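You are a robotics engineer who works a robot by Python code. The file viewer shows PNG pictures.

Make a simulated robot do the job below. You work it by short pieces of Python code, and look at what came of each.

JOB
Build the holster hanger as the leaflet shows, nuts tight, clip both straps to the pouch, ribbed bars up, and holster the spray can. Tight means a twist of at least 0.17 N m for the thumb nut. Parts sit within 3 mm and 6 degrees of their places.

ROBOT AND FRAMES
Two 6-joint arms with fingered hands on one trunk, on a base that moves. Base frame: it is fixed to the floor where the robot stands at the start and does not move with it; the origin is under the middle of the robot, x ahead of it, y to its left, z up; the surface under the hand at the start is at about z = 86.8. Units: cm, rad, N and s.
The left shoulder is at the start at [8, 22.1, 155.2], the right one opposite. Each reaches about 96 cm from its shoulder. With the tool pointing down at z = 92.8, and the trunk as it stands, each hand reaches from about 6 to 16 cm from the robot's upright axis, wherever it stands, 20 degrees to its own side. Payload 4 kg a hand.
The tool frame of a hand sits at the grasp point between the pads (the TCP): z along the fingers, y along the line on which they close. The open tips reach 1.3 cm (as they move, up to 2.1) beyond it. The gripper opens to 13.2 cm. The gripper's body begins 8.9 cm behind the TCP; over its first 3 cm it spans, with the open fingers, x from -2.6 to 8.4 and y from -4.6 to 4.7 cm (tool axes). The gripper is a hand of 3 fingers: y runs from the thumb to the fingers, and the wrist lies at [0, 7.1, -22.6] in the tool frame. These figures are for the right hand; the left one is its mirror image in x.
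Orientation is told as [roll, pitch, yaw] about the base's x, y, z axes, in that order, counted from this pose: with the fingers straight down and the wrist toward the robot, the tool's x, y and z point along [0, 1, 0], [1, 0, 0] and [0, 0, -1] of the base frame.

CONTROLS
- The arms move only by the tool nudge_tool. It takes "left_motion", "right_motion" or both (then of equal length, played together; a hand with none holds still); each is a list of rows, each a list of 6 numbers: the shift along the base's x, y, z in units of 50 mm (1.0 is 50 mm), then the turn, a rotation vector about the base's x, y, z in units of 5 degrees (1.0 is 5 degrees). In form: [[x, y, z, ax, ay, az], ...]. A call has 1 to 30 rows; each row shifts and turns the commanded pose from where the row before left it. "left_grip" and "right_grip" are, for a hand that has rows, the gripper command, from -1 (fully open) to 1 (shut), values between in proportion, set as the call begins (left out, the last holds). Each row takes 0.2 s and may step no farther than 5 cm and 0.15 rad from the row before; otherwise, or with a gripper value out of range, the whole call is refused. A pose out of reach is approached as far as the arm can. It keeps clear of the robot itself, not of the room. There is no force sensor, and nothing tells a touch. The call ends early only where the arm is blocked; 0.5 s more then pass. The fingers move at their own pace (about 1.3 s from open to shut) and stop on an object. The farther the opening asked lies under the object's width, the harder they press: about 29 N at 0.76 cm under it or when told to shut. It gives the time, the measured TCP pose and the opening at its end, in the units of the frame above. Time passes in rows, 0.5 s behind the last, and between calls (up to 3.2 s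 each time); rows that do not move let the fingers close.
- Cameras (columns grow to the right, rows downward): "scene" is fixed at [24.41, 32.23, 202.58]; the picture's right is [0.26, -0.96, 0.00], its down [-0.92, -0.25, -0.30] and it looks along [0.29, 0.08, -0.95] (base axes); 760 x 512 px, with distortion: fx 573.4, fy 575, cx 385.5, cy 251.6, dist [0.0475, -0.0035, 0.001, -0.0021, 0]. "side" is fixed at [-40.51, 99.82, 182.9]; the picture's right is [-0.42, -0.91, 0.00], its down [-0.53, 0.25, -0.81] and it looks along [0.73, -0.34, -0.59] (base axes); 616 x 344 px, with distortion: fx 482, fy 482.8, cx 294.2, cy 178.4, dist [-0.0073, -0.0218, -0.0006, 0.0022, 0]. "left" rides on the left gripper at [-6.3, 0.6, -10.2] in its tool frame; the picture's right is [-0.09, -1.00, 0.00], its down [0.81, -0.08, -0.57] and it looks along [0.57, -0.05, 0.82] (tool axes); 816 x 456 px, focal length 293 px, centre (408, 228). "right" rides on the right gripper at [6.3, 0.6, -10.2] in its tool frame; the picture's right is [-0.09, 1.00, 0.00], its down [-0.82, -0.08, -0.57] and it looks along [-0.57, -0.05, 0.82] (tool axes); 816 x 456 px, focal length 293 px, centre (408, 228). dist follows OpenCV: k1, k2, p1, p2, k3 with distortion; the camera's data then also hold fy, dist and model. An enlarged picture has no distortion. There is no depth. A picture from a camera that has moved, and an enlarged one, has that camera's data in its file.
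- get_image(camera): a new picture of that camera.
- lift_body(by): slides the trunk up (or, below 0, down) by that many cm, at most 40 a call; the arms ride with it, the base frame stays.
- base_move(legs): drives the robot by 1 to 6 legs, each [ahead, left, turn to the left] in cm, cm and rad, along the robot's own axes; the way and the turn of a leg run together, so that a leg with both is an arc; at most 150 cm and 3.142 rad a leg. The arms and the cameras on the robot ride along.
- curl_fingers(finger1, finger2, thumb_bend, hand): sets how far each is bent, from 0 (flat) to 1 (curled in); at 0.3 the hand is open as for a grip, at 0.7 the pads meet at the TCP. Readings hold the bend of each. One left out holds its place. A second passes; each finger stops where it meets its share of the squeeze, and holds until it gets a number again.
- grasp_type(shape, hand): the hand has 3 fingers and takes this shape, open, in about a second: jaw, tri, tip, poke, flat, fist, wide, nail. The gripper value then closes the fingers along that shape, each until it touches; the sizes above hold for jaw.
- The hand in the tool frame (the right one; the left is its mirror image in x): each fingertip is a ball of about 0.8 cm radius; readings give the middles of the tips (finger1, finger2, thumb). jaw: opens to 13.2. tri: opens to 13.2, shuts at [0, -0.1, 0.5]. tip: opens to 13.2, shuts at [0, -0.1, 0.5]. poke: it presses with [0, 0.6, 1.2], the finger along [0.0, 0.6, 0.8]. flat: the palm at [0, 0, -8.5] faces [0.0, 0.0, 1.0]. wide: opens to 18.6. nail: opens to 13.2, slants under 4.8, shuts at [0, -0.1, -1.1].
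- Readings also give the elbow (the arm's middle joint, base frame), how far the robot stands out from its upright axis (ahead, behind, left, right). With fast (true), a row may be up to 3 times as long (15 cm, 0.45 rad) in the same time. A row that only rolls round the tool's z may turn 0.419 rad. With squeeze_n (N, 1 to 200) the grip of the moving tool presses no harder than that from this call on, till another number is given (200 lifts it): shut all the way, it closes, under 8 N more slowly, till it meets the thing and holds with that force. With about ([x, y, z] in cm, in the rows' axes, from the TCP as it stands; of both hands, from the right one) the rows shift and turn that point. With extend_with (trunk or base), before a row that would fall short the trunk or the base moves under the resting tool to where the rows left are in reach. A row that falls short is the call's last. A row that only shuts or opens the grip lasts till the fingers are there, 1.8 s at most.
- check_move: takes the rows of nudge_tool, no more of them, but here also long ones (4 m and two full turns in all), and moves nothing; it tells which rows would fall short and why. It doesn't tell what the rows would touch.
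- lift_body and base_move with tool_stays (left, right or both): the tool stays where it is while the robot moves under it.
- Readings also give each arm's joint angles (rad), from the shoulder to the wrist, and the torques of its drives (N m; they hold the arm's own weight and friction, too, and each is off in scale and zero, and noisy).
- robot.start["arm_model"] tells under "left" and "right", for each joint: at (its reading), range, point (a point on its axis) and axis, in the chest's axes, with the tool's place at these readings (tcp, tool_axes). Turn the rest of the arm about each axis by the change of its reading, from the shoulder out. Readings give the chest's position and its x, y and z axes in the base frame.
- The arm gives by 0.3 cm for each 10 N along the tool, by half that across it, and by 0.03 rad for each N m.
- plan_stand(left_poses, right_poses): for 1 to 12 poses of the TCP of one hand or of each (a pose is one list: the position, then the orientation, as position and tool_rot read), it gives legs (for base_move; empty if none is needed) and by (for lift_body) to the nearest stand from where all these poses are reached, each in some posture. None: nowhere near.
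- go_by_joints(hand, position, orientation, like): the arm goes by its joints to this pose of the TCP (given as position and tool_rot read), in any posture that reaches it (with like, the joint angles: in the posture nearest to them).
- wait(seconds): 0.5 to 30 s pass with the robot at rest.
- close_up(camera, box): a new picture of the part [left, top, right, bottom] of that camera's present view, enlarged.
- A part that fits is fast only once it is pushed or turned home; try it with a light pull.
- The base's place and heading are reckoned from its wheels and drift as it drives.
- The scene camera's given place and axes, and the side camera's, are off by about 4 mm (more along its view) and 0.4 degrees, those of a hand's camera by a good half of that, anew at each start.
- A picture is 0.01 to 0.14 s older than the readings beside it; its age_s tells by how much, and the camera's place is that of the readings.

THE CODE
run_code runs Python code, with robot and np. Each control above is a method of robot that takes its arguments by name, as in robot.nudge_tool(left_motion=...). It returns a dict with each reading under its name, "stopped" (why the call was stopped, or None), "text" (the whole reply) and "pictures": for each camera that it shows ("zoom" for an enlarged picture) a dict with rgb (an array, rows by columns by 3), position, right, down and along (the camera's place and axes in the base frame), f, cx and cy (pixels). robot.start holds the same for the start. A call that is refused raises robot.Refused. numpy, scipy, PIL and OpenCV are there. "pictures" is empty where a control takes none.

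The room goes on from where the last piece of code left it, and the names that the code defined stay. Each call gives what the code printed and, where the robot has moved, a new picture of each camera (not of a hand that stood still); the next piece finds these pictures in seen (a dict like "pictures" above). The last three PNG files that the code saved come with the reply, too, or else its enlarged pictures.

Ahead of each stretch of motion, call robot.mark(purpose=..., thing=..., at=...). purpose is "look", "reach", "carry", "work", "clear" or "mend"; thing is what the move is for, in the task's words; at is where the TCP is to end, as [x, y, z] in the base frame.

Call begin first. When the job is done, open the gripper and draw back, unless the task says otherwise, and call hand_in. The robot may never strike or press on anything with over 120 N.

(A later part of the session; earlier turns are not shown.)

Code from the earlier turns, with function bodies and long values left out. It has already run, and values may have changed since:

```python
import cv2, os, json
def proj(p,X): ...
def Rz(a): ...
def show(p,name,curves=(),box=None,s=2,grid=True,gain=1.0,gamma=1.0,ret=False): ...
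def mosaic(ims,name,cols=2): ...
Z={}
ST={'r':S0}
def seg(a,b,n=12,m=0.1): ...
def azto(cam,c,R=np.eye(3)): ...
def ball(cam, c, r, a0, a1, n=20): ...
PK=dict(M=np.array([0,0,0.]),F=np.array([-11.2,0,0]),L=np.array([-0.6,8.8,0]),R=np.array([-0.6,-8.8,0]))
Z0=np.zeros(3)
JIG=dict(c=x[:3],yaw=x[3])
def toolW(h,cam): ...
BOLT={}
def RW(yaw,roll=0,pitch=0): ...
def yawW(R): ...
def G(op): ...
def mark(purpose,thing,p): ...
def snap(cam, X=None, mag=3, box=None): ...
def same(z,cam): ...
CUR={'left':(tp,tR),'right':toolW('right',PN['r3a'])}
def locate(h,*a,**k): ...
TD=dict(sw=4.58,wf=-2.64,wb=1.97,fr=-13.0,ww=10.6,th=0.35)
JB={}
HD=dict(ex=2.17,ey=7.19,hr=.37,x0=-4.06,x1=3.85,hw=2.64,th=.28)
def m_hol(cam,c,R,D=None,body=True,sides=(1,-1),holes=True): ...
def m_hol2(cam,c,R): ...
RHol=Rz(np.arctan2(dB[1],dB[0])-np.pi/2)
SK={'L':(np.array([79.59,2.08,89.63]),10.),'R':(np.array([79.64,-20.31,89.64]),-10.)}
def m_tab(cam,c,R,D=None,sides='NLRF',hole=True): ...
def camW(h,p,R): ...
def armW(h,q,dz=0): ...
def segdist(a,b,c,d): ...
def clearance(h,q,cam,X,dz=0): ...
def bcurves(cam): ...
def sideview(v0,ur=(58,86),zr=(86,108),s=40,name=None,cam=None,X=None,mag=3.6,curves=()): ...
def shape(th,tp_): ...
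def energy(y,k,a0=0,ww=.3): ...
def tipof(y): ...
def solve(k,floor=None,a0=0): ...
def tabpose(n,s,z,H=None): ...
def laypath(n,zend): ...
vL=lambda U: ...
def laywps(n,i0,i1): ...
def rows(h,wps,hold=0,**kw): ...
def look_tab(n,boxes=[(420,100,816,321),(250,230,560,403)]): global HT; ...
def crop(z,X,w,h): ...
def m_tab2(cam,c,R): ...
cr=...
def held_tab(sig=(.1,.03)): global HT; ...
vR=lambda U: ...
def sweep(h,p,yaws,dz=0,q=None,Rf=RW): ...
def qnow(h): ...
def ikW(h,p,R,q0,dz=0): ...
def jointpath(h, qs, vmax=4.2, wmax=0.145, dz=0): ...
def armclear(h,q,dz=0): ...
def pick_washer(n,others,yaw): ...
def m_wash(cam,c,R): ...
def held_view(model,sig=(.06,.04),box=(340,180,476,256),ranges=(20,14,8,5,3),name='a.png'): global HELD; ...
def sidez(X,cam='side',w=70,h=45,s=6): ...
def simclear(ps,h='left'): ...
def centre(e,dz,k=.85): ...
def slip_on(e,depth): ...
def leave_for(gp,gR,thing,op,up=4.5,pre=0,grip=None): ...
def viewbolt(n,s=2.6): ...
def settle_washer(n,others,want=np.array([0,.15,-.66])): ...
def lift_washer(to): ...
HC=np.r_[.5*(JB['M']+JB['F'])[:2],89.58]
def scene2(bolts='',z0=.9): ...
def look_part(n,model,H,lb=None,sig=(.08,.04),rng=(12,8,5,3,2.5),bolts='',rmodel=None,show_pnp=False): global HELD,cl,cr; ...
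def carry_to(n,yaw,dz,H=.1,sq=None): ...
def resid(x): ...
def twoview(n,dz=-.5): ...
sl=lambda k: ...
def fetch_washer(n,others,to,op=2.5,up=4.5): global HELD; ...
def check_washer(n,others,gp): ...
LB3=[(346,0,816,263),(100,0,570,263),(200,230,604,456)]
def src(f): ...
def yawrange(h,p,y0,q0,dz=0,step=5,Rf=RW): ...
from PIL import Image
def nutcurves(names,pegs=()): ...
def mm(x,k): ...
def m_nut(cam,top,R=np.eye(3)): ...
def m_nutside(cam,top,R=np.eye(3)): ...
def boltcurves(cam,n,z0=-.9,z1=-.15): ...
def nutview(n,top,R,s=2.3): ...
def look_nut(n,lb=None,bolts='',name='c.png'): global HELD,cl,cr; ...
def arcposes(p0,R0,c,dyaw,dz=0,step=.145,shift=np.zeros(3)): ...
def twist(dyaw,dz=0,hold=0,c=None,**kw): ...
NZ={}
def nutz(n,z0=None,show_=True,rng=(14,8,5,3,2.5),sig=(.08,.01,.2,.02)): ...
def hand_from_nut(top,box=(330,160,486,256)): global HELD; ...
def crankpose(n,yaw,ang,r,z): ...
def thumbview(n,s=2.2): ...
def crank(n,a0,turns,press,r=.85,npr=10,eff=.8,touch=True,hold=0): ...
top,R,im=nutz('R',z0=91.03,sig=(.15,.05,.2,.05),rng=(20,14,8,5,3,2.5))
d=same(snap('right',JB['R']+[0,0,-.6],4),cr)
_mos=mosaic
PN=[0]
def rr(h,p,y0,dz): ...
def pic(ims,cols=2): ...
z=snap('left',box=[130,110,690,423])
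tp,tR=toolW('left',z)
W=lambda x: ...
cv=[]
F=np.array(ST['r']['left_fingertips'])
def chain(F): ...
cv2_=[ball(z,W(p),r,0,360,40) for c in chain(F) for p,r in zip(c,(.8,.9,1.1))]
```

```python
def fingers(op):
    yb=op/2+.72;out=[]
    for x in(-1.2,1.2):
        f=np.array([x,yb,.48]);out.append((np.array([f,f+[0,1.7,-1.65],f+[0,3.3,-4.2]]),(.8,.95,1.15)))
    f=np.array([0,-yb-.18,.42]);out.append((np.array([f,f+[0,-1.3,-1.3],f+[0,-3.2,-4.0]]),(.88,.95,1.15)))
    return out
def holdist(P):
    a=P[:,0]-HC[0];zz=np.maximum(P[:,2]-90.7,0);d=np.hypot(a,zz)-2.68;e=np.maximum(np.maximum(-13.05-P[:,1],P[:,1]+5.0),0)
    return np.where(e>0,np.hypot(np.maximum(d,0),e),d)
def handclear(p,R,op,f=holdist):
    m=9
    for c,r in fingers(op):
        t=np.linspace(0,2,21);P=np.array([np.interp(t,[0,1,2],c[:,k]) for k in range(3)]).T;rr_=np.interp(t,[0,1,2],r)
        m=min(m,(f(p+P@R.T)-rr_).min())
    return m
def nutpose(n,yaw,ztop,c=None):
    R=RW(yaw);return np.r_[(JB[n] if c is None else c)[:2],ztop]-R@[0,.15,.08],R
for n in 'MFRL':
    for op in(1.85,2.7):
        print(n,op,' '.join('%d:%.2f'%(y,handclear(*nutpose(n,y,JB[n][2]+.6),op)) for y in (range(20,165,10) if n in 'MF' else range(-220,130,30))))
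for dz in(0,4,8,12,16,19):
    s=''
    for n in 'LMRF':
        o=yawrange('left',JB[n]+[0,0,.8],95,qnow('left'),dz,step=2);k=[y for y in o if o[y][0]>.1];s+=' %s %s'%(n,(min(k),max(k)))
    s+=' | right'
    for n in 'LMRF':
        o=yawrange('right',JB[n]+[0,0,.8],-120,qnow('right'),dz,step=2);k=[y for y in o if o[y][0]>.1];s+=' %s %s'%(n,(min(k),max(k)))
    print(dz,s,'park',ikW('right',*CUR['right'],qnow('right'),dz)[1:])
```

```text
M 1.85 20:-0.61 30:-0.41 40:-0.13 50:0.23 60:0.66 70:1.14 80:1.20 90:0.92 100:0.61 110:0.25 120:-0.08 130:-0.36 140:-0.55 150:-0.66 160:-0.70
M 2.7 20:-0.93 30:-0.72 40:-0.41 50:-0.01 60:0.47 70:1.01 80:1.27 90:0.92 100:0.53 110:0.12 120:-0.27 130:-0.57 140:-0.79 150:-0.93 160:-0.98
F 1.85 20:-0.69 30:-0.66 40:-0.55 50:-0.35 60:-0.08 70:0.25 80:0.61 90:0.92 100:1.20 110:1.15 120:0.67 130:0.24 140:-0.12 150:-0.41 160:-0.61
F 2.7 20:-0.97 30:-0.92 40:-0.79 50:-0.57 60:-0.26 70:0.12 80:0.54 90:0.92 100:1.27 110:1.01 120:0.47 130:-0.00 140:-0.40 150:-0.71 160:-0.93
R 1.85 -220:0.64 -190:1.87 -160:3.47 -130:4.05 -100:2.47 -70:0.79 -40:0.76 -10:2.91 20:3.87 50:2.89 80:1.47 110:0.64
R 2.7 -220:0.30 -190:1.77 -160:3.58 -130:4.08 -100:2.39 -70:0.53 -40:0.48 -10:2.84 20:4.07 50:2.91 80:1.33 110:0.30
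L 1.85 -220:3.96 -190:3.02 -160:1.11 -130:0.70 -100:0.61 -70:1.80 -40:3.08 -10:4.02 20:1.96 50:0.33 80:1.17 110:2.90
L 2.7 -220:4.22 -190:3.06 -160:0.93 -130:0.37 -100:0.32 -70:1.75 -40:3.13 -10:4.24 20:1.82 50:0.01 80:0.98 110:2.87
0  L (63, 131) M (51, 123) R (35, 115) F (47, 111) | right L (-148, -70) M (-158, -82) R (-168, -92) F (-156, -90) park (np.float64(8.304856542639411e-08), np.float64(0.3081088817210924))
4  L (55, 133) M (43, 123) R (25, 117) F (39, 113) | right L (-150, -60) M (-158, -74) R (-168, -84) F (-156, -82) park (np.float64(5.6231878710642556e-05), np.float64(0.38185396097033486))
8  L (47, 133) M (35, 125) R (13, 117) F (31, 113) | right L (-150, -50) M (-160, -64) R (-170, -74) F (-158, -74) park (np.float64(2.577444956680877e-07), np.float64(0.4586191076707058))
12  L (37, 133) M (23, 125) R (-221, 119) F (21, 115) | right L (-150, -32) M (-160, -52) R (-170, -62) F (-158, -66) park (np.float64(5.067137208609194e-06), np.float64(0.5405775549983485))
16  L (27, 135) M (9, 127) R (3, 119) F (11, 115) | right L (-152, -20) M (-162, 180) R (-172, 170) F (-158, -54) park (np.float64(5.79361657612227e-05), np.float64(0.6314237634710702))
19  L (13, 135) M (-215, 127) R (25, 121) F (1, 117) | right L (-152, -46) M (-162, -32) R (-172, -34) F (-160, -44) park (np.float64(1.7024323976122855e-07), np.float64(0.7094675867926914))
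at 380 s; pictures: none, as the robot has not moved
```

```python
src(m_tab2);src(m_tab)
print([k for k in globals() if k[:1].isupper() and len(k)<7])
cl=locate('left',LB3,scene2('ML',1.7),mask=True,ranges=(10,7,5,3,2.5),name='c.png')[0]
z=same(snap('left',JB['R']+[1,0,-1.2],4.5),cl)
Rt=Rz(np.radians(-10));c=np.r_[JB['R'][:2],88.9]
cv=[seg(c+Rt@[-1.6,s*1.225,0],c+Rt@[6,s*1.225,0],30) for s in(1,-1)]+[seg(c+Rt@[1.6,-1.225,0],c+Rt@[1.6,1.225,0])]
d=same(snap('right',SK['R'][0] if isinstance(SK['R'],tuple) else np.array([79.6,-20.3,89.6]),4),cr)
pic([show(z,None,cv,s=1.2,gamma=.6,grid=False),show(d,None,[],s=1.2,gamma=.6,grid=False)]);print(SK)
```

```text
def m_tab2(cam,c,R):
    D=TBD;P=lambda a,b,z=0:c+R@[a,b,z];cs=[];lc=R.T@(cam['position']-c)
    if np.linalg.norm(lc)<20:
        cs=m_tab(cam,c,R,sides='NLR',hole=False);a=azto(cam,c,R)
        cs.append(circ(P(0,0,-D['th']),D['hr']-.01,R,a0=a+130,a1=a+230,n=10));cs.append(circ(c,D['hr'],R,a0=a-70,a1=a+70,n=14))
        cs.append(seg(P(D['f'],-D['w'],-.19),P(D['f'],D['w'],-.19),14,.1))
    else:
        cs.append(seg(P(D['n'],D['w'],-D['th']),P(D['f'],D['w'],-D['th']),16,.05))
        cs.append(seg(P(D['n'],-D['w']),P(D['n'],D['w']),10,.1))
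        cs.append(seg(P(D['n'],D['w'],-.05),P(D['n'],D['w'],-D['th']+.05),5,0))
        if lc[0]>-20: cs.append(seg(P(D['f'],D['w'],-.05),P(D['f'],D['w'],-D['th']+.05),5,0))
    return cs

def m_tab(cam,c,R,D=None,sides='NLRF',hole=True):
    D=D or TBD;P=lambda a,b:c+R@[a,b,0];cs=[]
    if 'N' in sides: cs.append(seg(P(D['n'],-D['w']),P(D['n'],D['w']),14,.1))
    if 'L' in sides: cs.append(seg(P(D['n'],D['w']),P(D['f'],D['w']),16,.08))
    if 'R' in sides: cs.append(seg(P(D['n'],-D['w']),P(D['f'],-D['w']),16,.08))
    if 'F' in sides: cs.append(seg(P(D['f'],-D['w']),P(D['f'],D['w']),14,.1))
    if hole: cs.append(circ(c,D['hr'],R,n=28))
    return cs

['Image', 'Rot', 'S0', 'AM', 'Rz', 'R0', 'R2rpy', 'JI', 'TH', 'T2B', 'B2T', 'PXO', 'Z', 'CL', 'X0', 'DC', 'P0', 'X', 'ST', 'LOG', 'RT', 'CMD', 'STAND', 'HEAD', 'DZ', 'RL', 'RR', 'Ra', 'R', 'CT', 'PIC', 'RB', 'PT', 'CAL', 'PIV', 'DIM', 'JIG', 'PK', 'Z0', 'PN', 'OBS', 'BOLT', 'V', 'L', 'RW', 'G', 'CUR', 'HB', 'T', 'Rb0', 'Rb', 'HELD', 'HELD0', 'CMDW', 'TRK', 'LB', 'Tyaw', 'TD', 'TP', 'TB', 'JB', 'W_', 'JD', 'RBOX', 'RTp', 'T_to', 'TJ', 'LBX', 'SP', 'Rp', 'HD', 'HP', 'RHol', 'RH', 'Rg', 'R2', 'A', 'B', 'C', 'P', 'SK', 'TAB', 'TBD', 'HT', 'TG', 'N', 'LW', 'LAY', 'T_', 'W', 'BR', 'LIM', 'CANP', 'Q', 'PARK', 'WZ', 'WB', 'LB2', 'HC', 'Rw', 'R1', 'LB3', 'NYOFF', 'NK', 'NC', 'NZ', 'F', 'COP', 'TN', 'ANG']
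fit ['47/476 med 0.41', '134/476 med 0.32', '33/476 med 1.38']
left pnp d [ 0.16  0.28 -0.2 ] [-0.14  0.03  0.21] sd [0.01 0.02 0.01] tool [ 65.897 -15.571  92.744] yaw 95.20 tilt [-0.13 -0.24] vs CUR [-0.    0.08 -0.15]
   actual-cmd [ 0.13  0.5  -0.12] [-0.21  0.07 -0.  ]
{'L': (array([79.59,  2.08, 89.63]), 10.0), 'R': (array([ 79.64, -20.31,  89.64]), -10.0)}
at 380 s; pictures: c.png, p4.png
```

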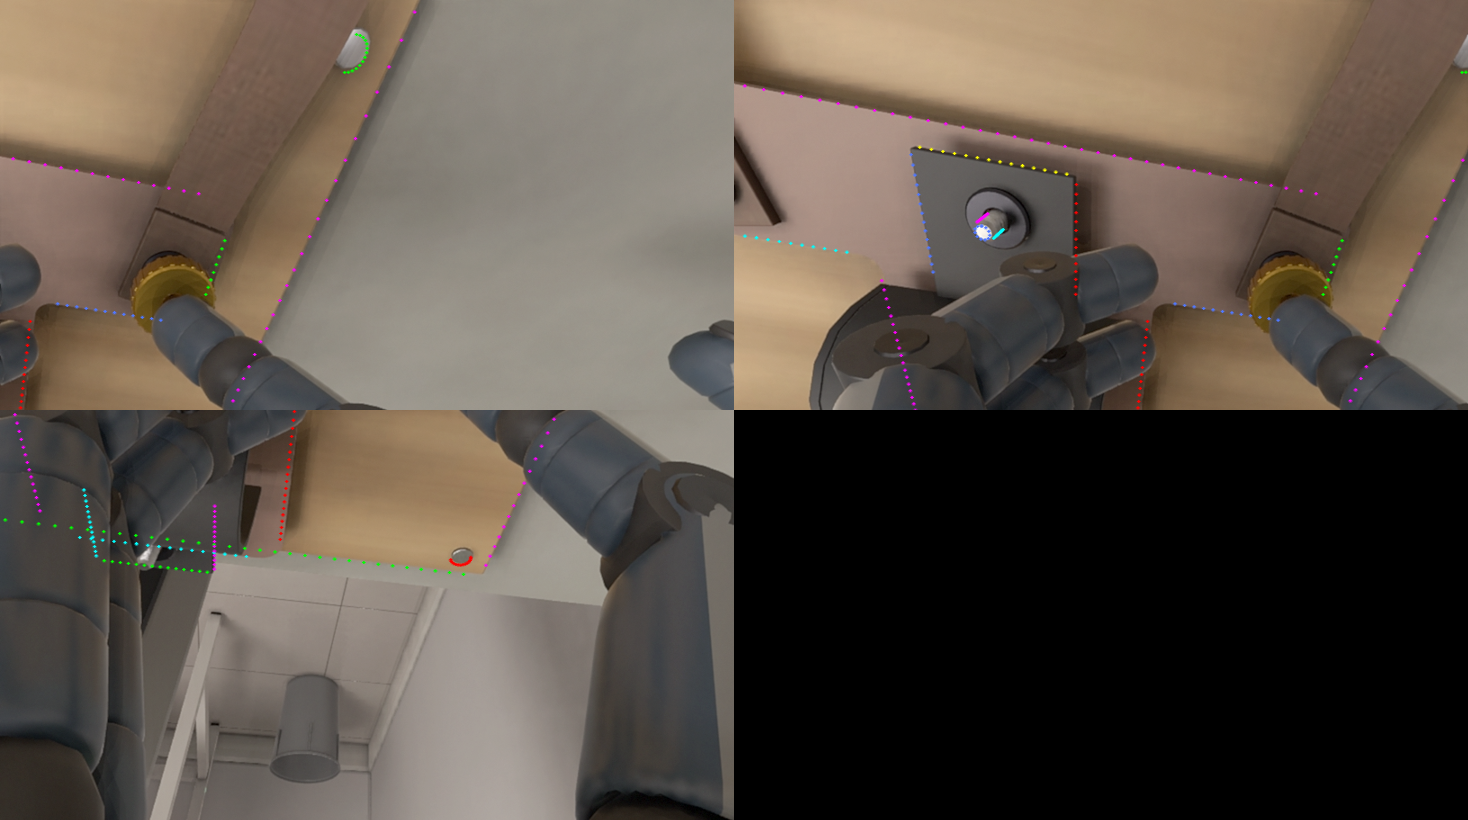

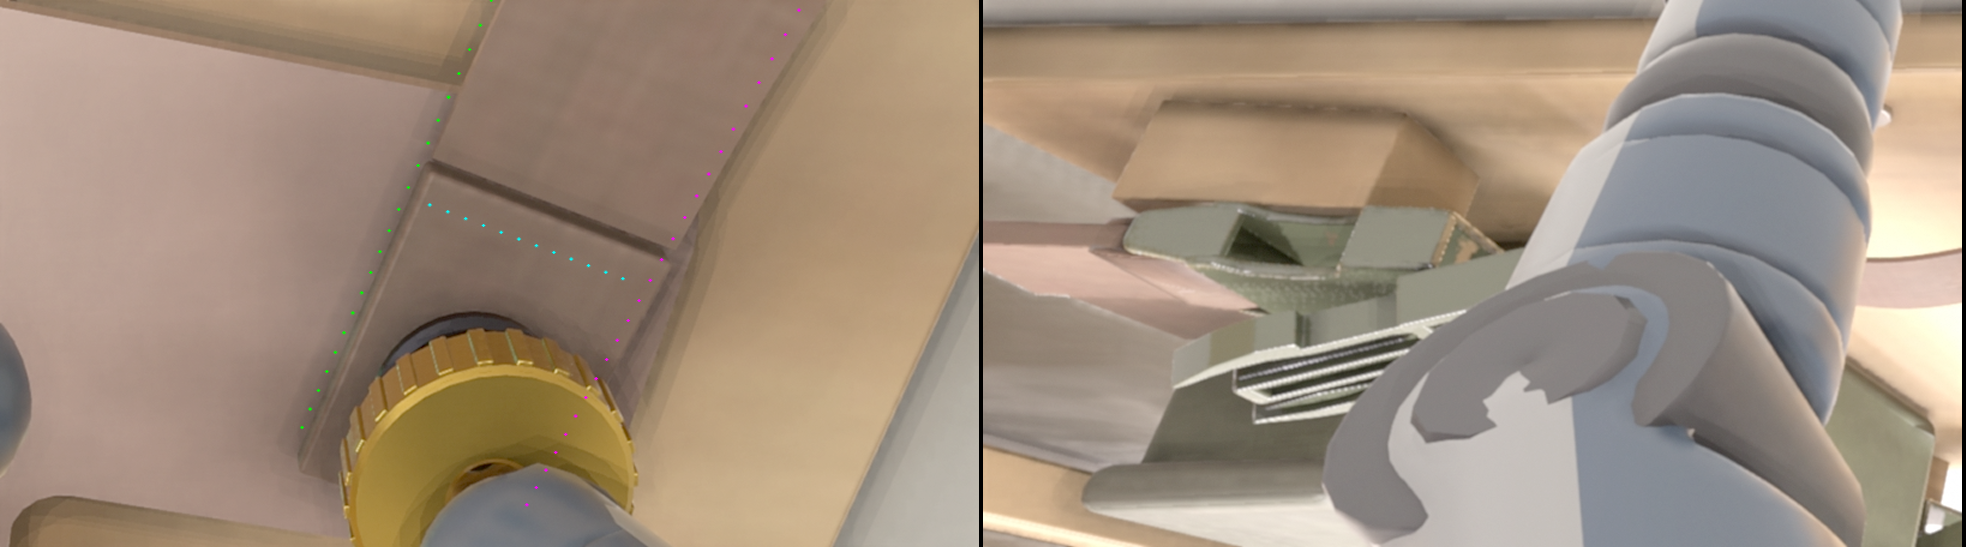

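```python
JB['R'][:2]=[66.10,-17.96]
gp,gR=nutpose('R',111,NZ['R']+.16)
mark('work','thumb nut on bolt R',gp)
tp,tR=CUR['left']
rows('left',[(np.r_[(tp[:2]+gp[:2])/2,tp[2]],RW(101)),(np.r_[gp[:2],tp[2]-.1],RW(107)),(gp+[0,0,.8],gR),(gp,gR)],hold=0)
top,R,im=nutz('R')
pic([im,hand_from_nut(top)]);print(ST['r']['left_fingertips'])
```

```text
left at [ 66.27 -17.96  91.4 ] yaw 110.8 off [0.11 0.14 0.1 ] [ 0.13 -0.5  -0.22] open 2.88 t 381.8 chest z 139.46
fit ['132/204 med 0.58']
nut R top [ 66.075 -17.963  91.078] bottom-tip -0.530 tilt [ 1.5 -0.8]
fit ['112/140 med 0.29']
part at [ 65.954 -18.016  91.306] rot [ 0.6 -1.4 -0. ] moved [-0.097 -0.105  0.043]
nut in tool [0.152 0.093 0.183] tool [ 66.249 -17.996  91.262] vs CUR [ 0.095  0.104 -0.043] vs cmd [ 0.222  0.602 -0.16 ]
[[-1.12, 2.21, 0.5], [1.21, 2.18, 0.48], [0.04, -2.42, 0.55]]
at 382 s; pictures: scene, left, side, p5.png
```

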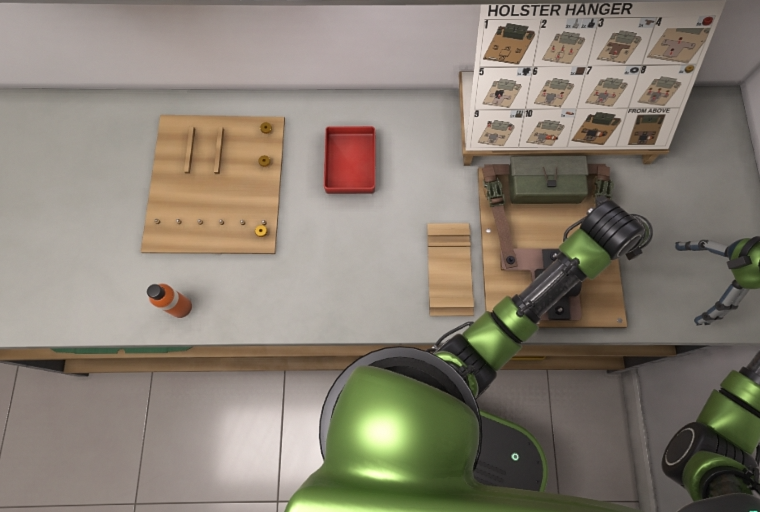

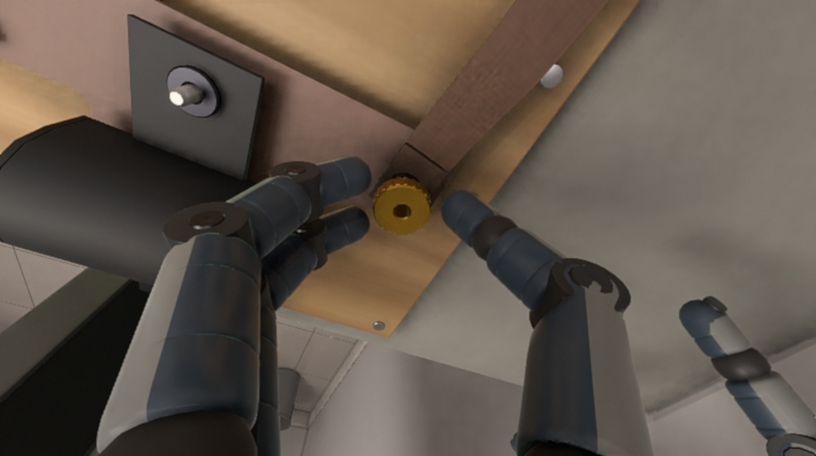

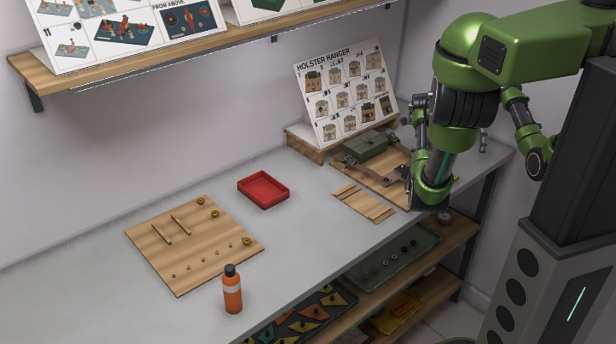

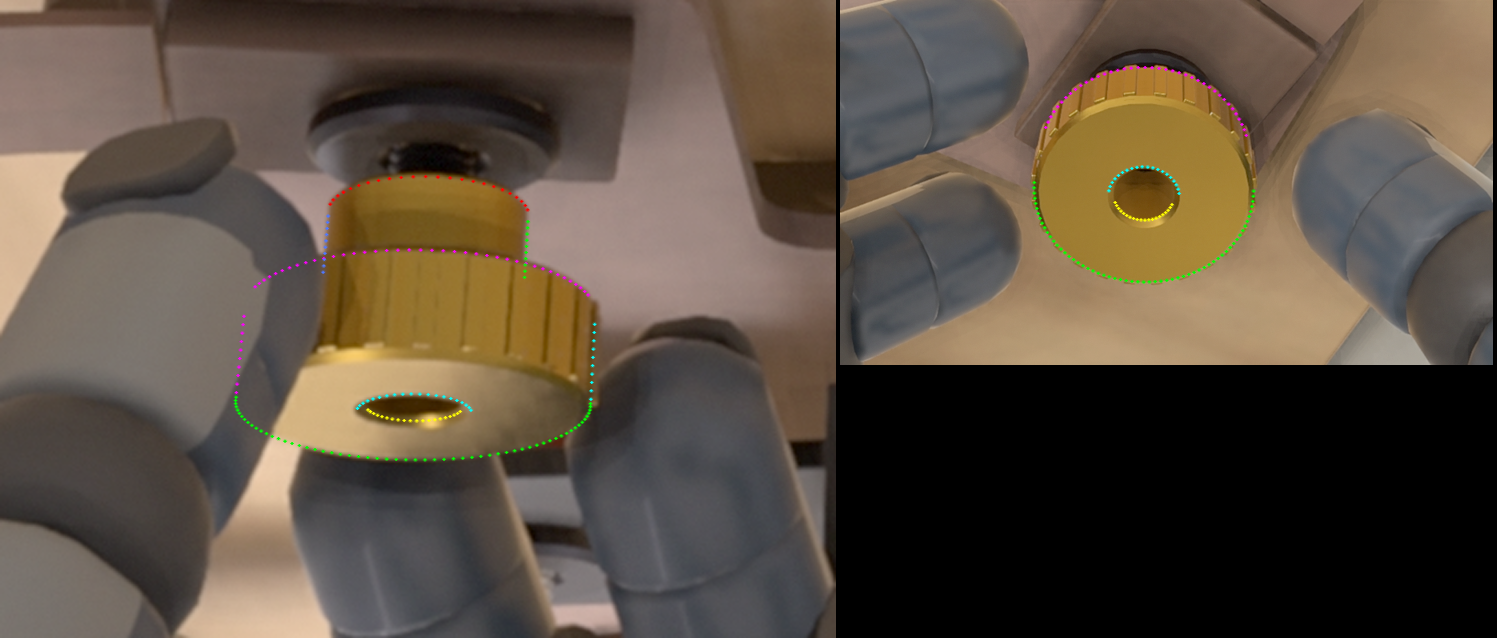

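```python
def turn(c,dyaw,dz,sq=8,step=.27,**kw):
    tp,tR=CUR['left'];return rows('left',[(tp,tR)]+arcposes(tp,tR,c,dyaw,dz,step),grip={'left':1},sq=sq,**kw)
try:
    turn(top,-74,-.14)
except robot.Refused as e:
    print('REFUSED',e)
else:
    top,R,im=nutz('R');pic([im,hand_from_nut(top)]);print(ST['r']['left_fingertips'],ST['r']['left_joint torques'])
```

```text
left at [ 65.8  -18.27  91.33] yaw 36.8 off [-0.29 -0.13  0.21] [0.2  0.42 0.02] open 1.78 t 384.0 chest z 139.5
fit ['105/204 med 0.77']
nut R top [ 65.937 -17.962  91.113] bottom-tip -0.495 tilt [ 1.8 -2.3]
fit ['88/140 med 0.47']
part at [ 65.831 -18.087  91.258] rot [-0.6 -2.8 -0. ] moved [ 0.121  0.082 -0.129]
nut in tool [0.227 0.128 0.136] tool [ 65.97  -18.221  91.249] vs CUR [-0.121 -0.082  0.127] vs cmd [ 0.101  0.52  -0.033]
[[-1.27, 1.26, 0.47], [1.16, 1.66, 0.6], [0.01, -1.78, 0.39]] [-1.01, 18.63, -0.14, 8.08, 0.94, 0.14, -0.2]
at 384 s; pictures: scene, left, side, p6.png
```

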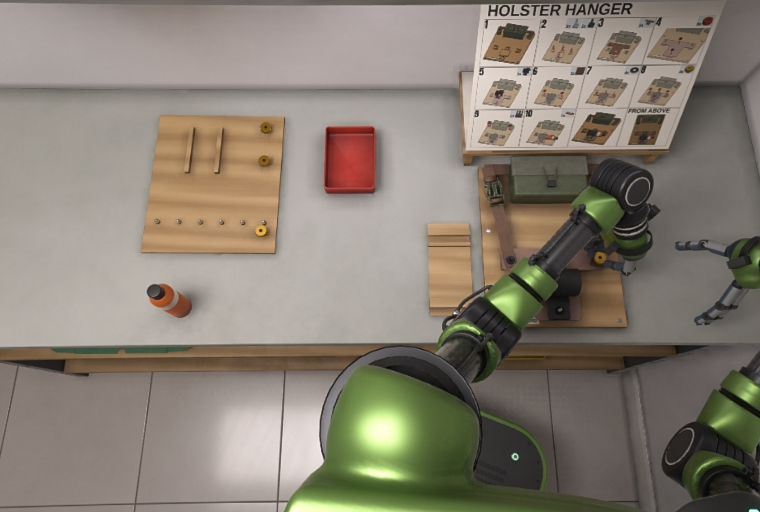

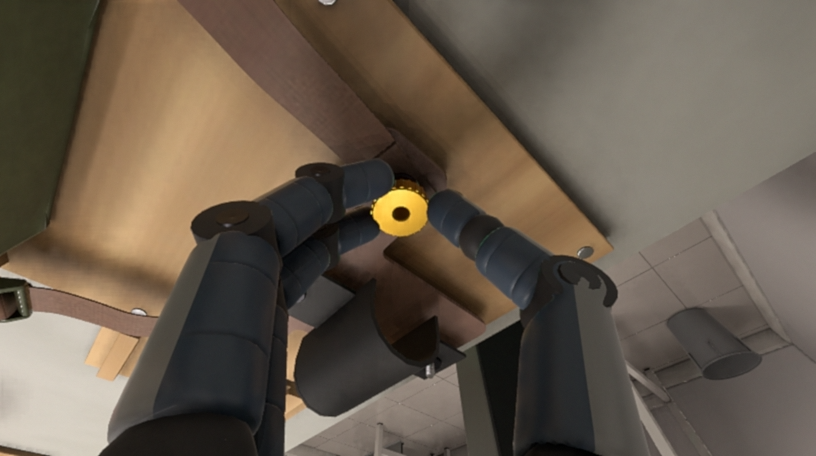

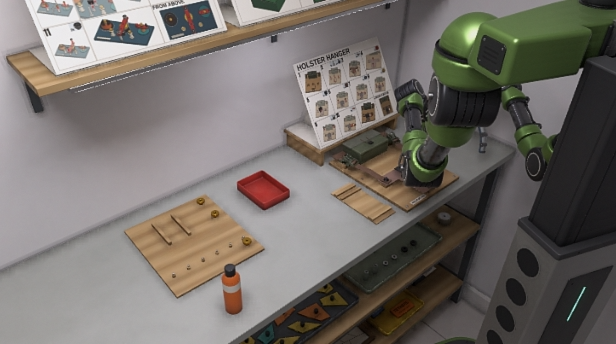

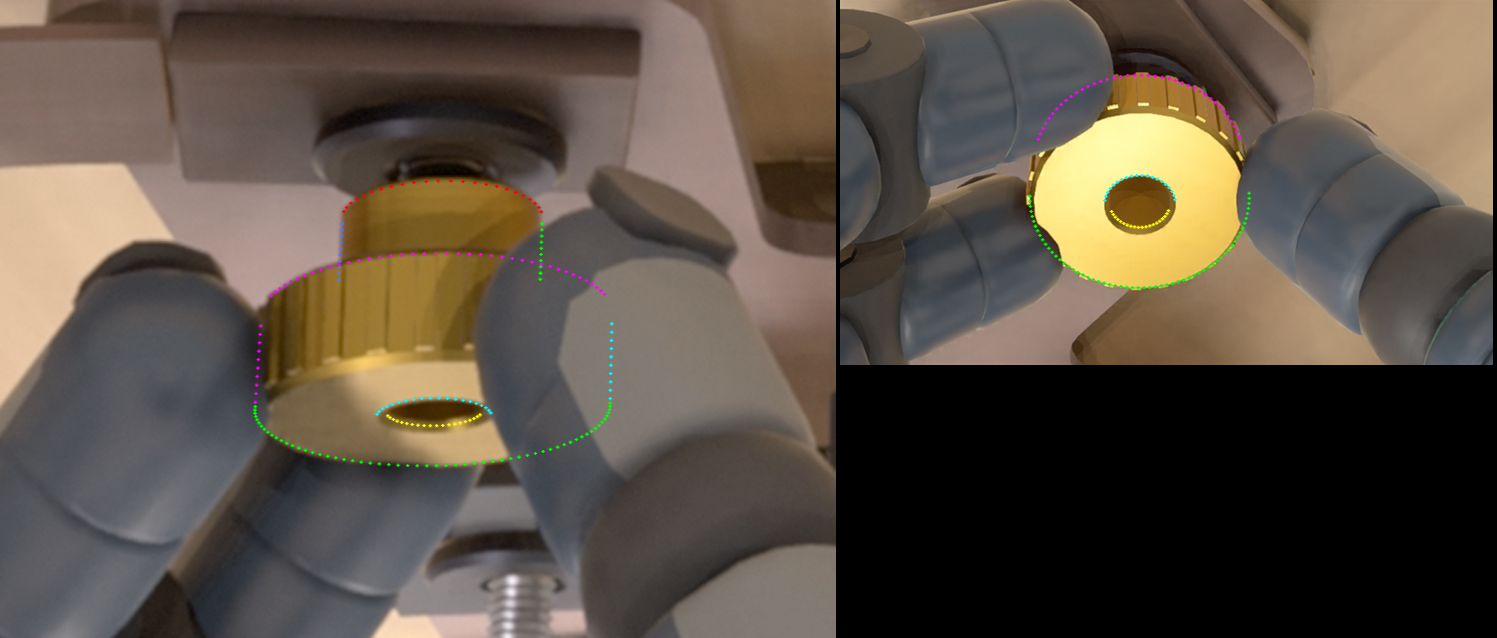

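```python
def unwrap(n,top,R=np.eye(3)):
    d=same(snap('right',JB[n]+[0,0,.3],6),cr);a=azto(d,top);A,Zz=np.meshgrid(np.radians(np.arange(-90-70,-90+70,.2)),np.arange(0,-.8,-.01))
    P=top+np.stack([1.22*np.cos(A),1.22*np.sin(A),Zz],-1).reshape(-1,3)@R.T;uv=proj(d,P).reshape(A.shape+(2,)).astype(np.float32)
    im=cv2.remap(d['rgb'],uv[...,0],uv[...,1],cv2.INTER_CUBIC).astype(float);return np.clip(im/np.percentile(im,98)*255,0,255).astype(np.uint8)
def back(n,yaw,op=3.1,step=.27,dz=.16,c=None):
    tp,tR=CUR['left'];gp,gR=nutpose(n,yaw,NZ[n]+dz,c);c=np.r_[(JB[n] if c is None else c)[:2],0]
    dy=(yaw-yawW(tR)+180)%360-180;e=gp-arcposes(tp,tR,c,dy)[-1][0]
    return rows('left',[(tp,tR)]+arcposes(tp,tR,c,dy,0,step,shift=e),grip={'left':G(op)})
u0=unwrap('R',top,R);NZ['R']=91.05
back('R',111)
top,R,im=nutz('R');pic([im,hand_from_nut(top),np.vstack([u0,unwrap('R',top,R)])]);print(ST['r']['left_fingertips'],ST['r']['left_joint torques'])
```

```text
left at [ 66.1  -18.13  91.43] yaw 111.1 off [-0.05 -0.03  0.14] [ 0.04 -0.46  0.07] open 3.27 t 386.6 chest z 139.47
fit ['123/204 med 0.51']
nut R top [ 66.099 -17.961  91.067] bottom-tip -0.541 tilt [ 1.5 -0.6]
fit ['113/140 med 0.29']
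part at [ 66.003 -17.81   91.22 ] rot [ 0.6 -1.2 -0. ] moved [-0.004  0.097 -0.053]
nut in tool [-0.031  0.241  0.276] tool [ 66.157 -18.196  91.343] vs CUR [ 0.003 -0.096  0.053] vs cmd [0.104 0.424 0.02 ]
[[-1.23, 2.38, 0.52], [1.27, 2.51, 0.47], [0.06, -2.34, 0.38]] [-0.88, 15.04, -0.23, 8.43, 0.11, 0.64, -0.09]
at 387 s; pictures: scene, left, side, p7.png
```

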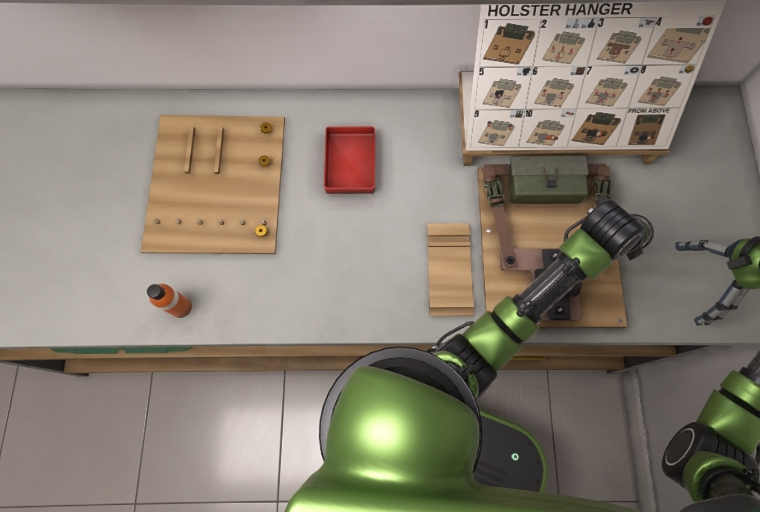

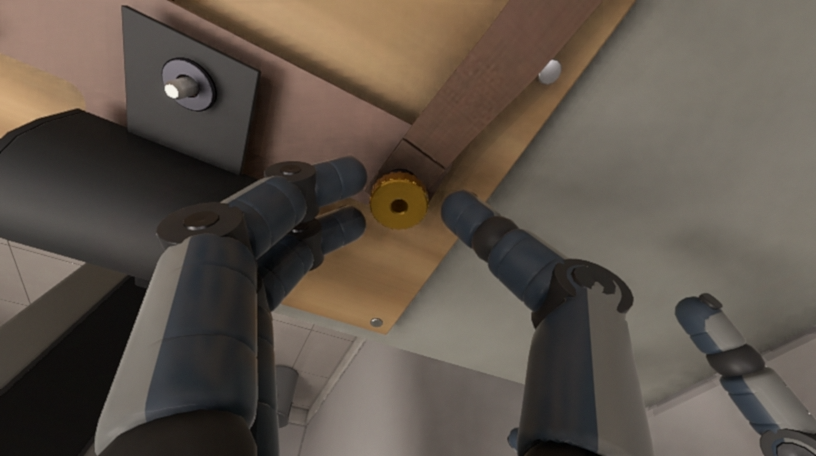

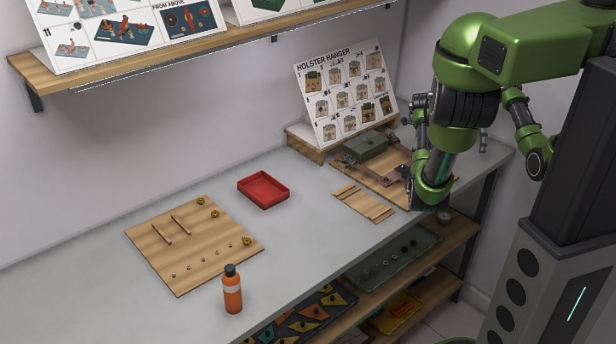

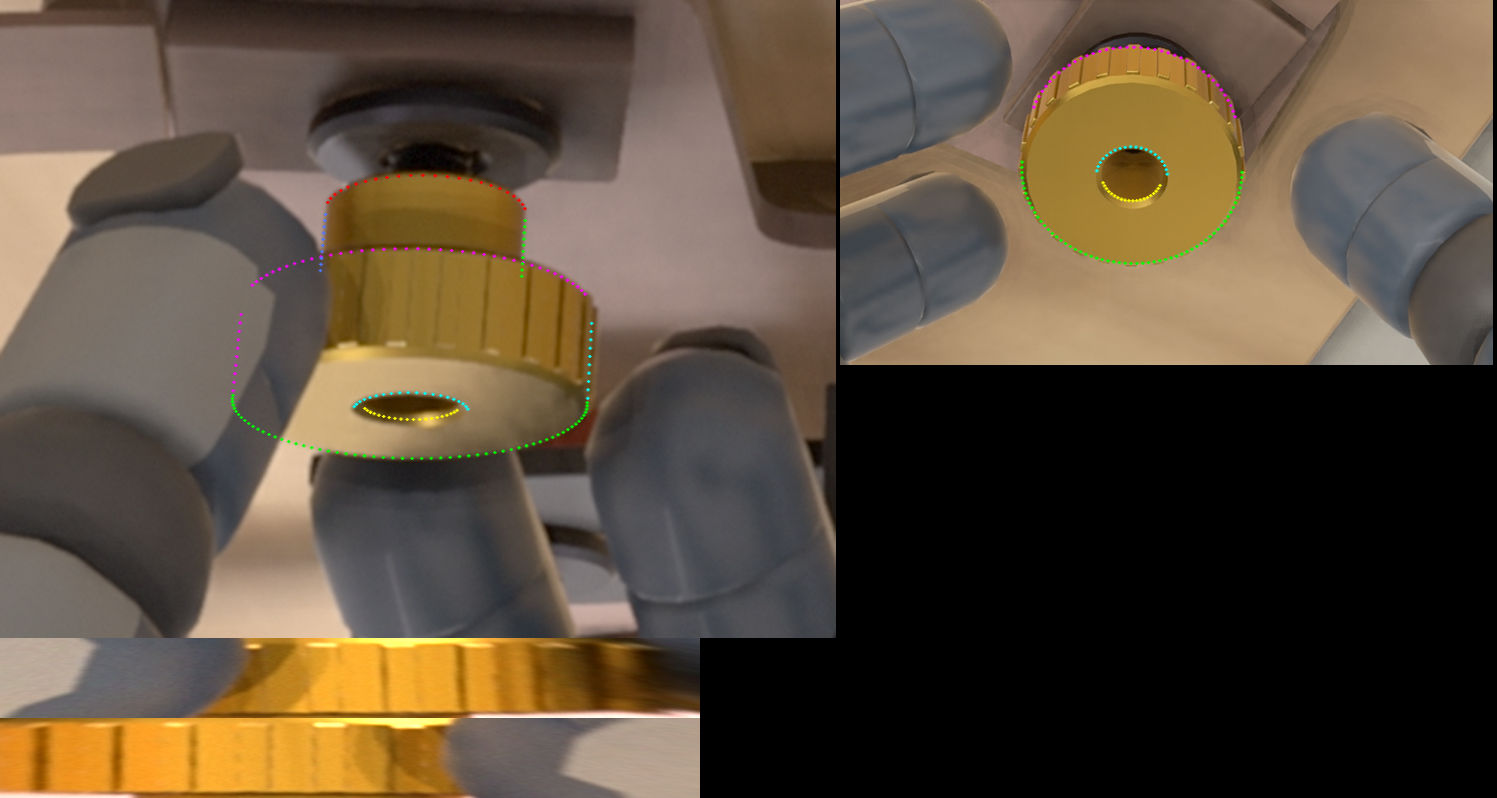

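```python
def cycle(n,y0,y1,k=1,sq=8,pre=-.22,op=3.1,dz=.10,show_=True,pitch=.1):
    out=[]
    for i in range(k):
        c=np.r_[JB[n][:2],NZ[n]];tp,tR=CUR['left']
        r=turn(c,y1-yawW(tR),pre,sq=sq,quiet=True);tq=np.array(r['left_joint torques']);F=np.array(r['left_fingertips']);o=r['left_opening']
        NZ[n]-=pitch*(y0-y1)/360
        tp,tR=CUR['left'];gp,gR=nutpose(n,y0,NZ[n]+dz);dy=y0-yawW(tR);e=gp-arcposes(tp,tR,c,dy)[-1][0]
        r=rows('left',[(tp,tR)]+arcposes(tp,tR,c,dy,0,.33,shift=e),grip={'left':G(op)},quiet=True)
        print('stroke: open %.2f'%o,'tq',tq[[0,1,3,4,5,6]],'tips y',F[:,1],'t',r['time_s'],r['stopped'])
    top,R,im=nutz(n);a=hand_from_nut(top)
    if show_: pic([im,a])
    return top,R
top,R=cycle('R',111,37,3)
```

```text
stroke: open 1.80 tq [ 0.42 18.49  7.44  0.34  0.15 -0.19] tips y [ 1.51  1.59 -1.6 ] t 391.6 None
stroke: open 1.76 tq [-0.44 17.56  7.05  0.09  0.14 -0.16] tips y [ 1.39  1.56 -1.73] t 396.5 None
stroke: open 1.84 tq [-0.57 17.01  6.72  0.58 -0.04 -0.11] tips y [ 1.49  1.63 -1.74] t 401.5 None
fit ['130/204 med 0.49']
nut R top [ 66.105 -17.962  91.008] bottom-tip -0.601 tilt [ 1.5 -0.6]
fit ['113/140 med 0.33']
part at [ 66.085 -18.019  91.027] rot [ 0.3 -1.4 -0. ] moved [-0.011  0.065 -0.056]
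nut in tool [-0.017  0.211  0.232] tool [ 66.163 -18.165  91.241] vs CUR [ 0.01  -0.065  0.056] vs cmd [0.114 0.359 0.076]
at 401 s; pictures: scene, side, p8.png
```

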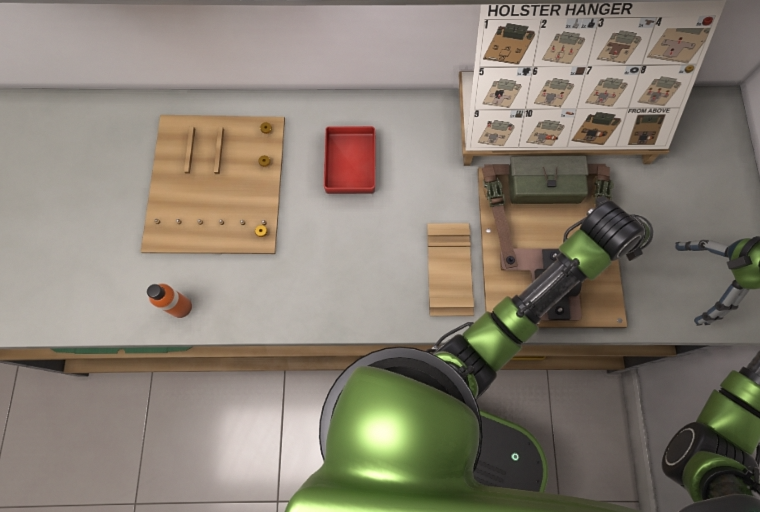

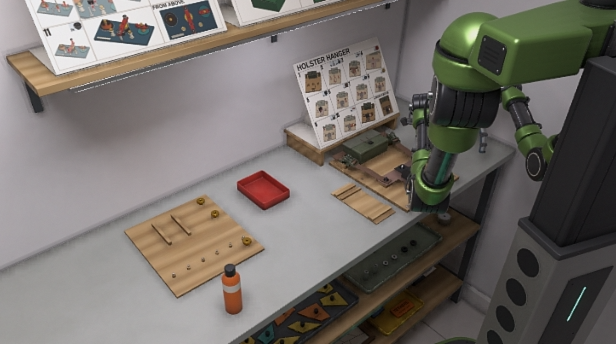

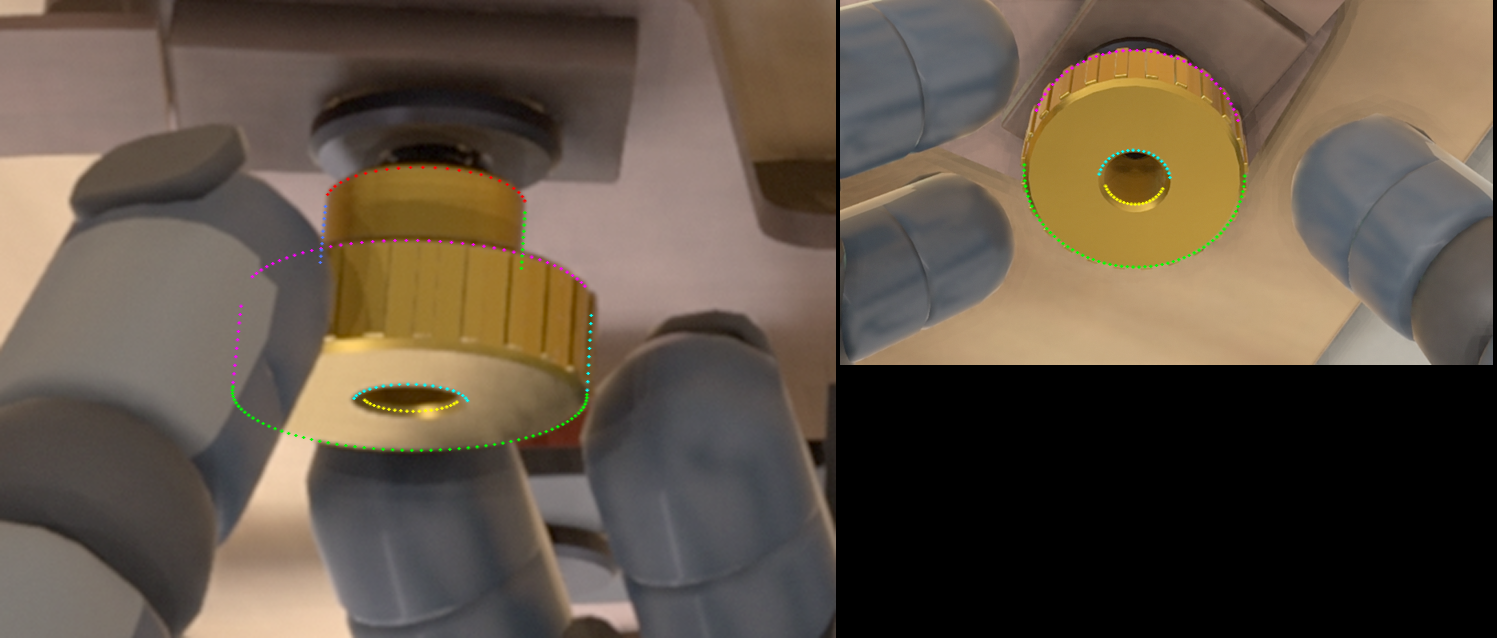

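```python
print(BOLT,JIG,PK,Z0,TD,HD)
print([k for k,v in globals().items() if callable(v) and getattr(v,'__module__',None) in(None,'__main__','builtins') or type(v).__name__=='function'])
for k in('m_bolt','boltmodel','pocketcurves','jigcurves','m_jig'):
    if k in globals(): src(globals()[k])
pic([show(Z['l1a'],None,[],s=1.1,grid=False),show(Z['r1a'],None,[],s=1.1,grid=False),show(Z['r3a'],None,[],s=1.1,grid=False),show(Z['l3a'],None,[],s=1.1,grid=False)])
```

```text
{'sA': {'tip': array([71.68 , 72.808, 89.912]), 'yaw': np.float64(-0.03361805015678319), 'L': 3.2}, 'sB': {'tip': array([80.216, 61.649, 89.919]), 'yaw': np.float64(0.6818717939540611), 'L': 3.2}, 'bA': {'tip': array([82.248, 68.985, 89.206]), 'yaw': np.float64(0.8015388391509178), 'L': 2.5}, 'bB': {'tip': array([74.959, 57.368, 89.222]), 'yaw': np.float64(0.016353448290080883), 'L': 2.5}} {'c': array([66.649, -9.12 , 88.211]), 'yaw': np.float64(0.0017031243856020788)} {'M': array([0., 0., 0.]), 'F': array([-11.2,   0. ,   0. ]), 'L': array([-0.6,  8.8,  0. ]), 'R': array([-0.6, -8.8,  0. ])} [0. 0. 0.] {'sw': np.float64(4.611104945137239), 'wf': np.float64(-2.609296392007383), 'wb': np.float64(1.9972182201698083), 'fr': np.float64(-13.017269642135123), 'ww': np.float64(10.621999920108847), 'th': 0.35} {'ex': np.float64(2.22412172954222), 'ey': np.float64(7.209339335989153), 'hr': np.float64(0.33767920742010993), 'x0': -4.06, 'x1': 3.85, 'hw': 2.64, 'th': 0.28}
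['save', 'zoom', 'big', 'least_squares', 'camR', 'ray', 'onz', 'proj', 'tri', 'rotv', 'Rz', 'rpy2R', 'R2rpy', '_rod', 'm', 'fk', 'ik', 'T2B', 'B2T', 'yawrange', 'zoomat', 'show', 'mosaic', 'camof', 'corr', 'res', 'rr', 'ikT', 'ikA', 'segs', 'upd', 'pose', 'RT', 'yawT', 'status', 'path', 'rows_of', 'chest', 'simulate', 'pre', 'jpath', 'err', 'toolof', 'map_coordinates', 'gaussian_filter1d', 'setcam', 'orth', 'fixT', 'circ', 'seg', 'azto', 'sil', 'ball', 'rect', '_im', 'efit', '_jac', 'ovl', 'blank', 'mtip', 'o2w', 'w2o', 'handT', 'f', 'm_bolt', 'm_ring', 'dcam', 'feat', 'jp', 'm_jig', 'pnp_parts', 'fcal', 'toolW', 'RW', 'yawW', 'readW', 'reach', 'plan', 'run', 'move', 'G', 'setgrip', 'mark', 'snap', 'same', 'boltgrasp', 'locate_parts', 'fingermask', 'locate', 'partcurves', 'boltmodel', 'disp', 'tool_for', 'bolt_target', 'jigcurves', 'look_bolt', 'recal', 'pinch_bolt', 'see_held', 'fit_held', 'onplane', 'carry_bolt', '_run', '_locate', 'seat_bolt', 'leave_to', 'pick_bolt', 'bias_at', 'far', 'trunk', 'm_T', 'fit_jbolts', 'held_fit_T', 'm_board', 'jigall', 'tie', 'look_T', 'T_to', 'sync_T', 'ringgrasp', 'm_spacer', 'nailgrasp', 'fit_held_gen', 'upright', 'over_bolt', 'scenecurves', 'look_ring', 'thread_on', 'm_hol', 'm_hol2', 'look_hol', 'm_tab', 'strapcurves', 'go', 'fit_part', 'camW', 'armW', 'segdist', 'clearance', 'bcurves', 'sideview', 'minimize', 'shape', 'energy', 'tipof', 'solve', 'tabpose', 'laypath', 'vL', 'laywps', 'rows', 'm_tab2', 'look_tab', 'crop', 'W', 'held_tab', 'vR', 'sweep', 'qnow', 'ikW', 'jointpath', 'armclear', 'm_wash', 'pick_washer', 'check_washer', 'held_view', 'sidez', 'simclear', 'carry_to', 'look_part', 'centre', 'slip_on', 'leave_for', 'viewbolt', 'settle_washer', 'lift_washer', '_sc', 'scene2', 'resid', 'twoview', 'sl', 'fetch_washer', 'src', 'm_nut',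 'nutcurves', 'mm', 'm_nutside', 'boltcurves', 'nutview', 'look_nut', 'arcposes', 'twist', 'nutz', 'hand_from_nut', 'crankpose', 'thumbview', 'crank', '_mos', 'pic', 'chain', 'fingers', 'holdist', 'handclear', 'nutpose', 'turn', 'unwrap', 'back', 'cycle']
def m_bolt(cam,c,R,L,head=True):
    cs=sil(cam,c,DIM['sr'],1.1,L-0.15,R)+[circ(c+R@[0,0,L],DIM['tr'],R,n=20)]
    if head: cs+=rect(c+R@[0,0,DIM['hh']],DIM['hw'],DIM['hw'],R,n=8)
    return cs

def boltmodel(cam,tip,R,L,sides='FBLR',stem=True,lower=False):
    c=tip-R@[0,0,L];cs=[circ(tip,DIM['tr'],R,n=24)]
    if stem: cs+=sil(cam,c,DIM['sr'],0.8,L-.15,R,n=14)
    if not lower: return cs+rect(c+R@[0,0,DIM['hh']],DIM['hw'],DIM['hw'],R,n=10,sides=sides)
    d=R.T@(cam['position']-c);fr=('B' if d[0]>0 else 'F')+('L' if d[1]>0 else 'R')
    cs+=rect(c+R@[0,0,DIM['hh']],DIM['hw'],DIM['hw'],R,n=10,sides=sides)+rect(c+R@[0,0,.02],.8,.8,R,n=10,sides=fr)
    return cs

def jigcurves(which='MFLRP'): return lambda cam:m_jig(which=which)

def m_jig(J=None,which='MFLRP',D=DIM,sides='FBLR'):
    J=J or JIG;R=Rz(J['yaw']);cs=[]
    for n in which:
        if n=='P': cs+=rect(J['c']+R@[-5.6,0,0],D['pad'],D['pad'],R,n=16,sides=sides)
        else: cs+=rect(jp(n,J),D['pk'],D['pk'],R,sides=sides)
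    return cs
at 401 s; pictures: p9.png
```

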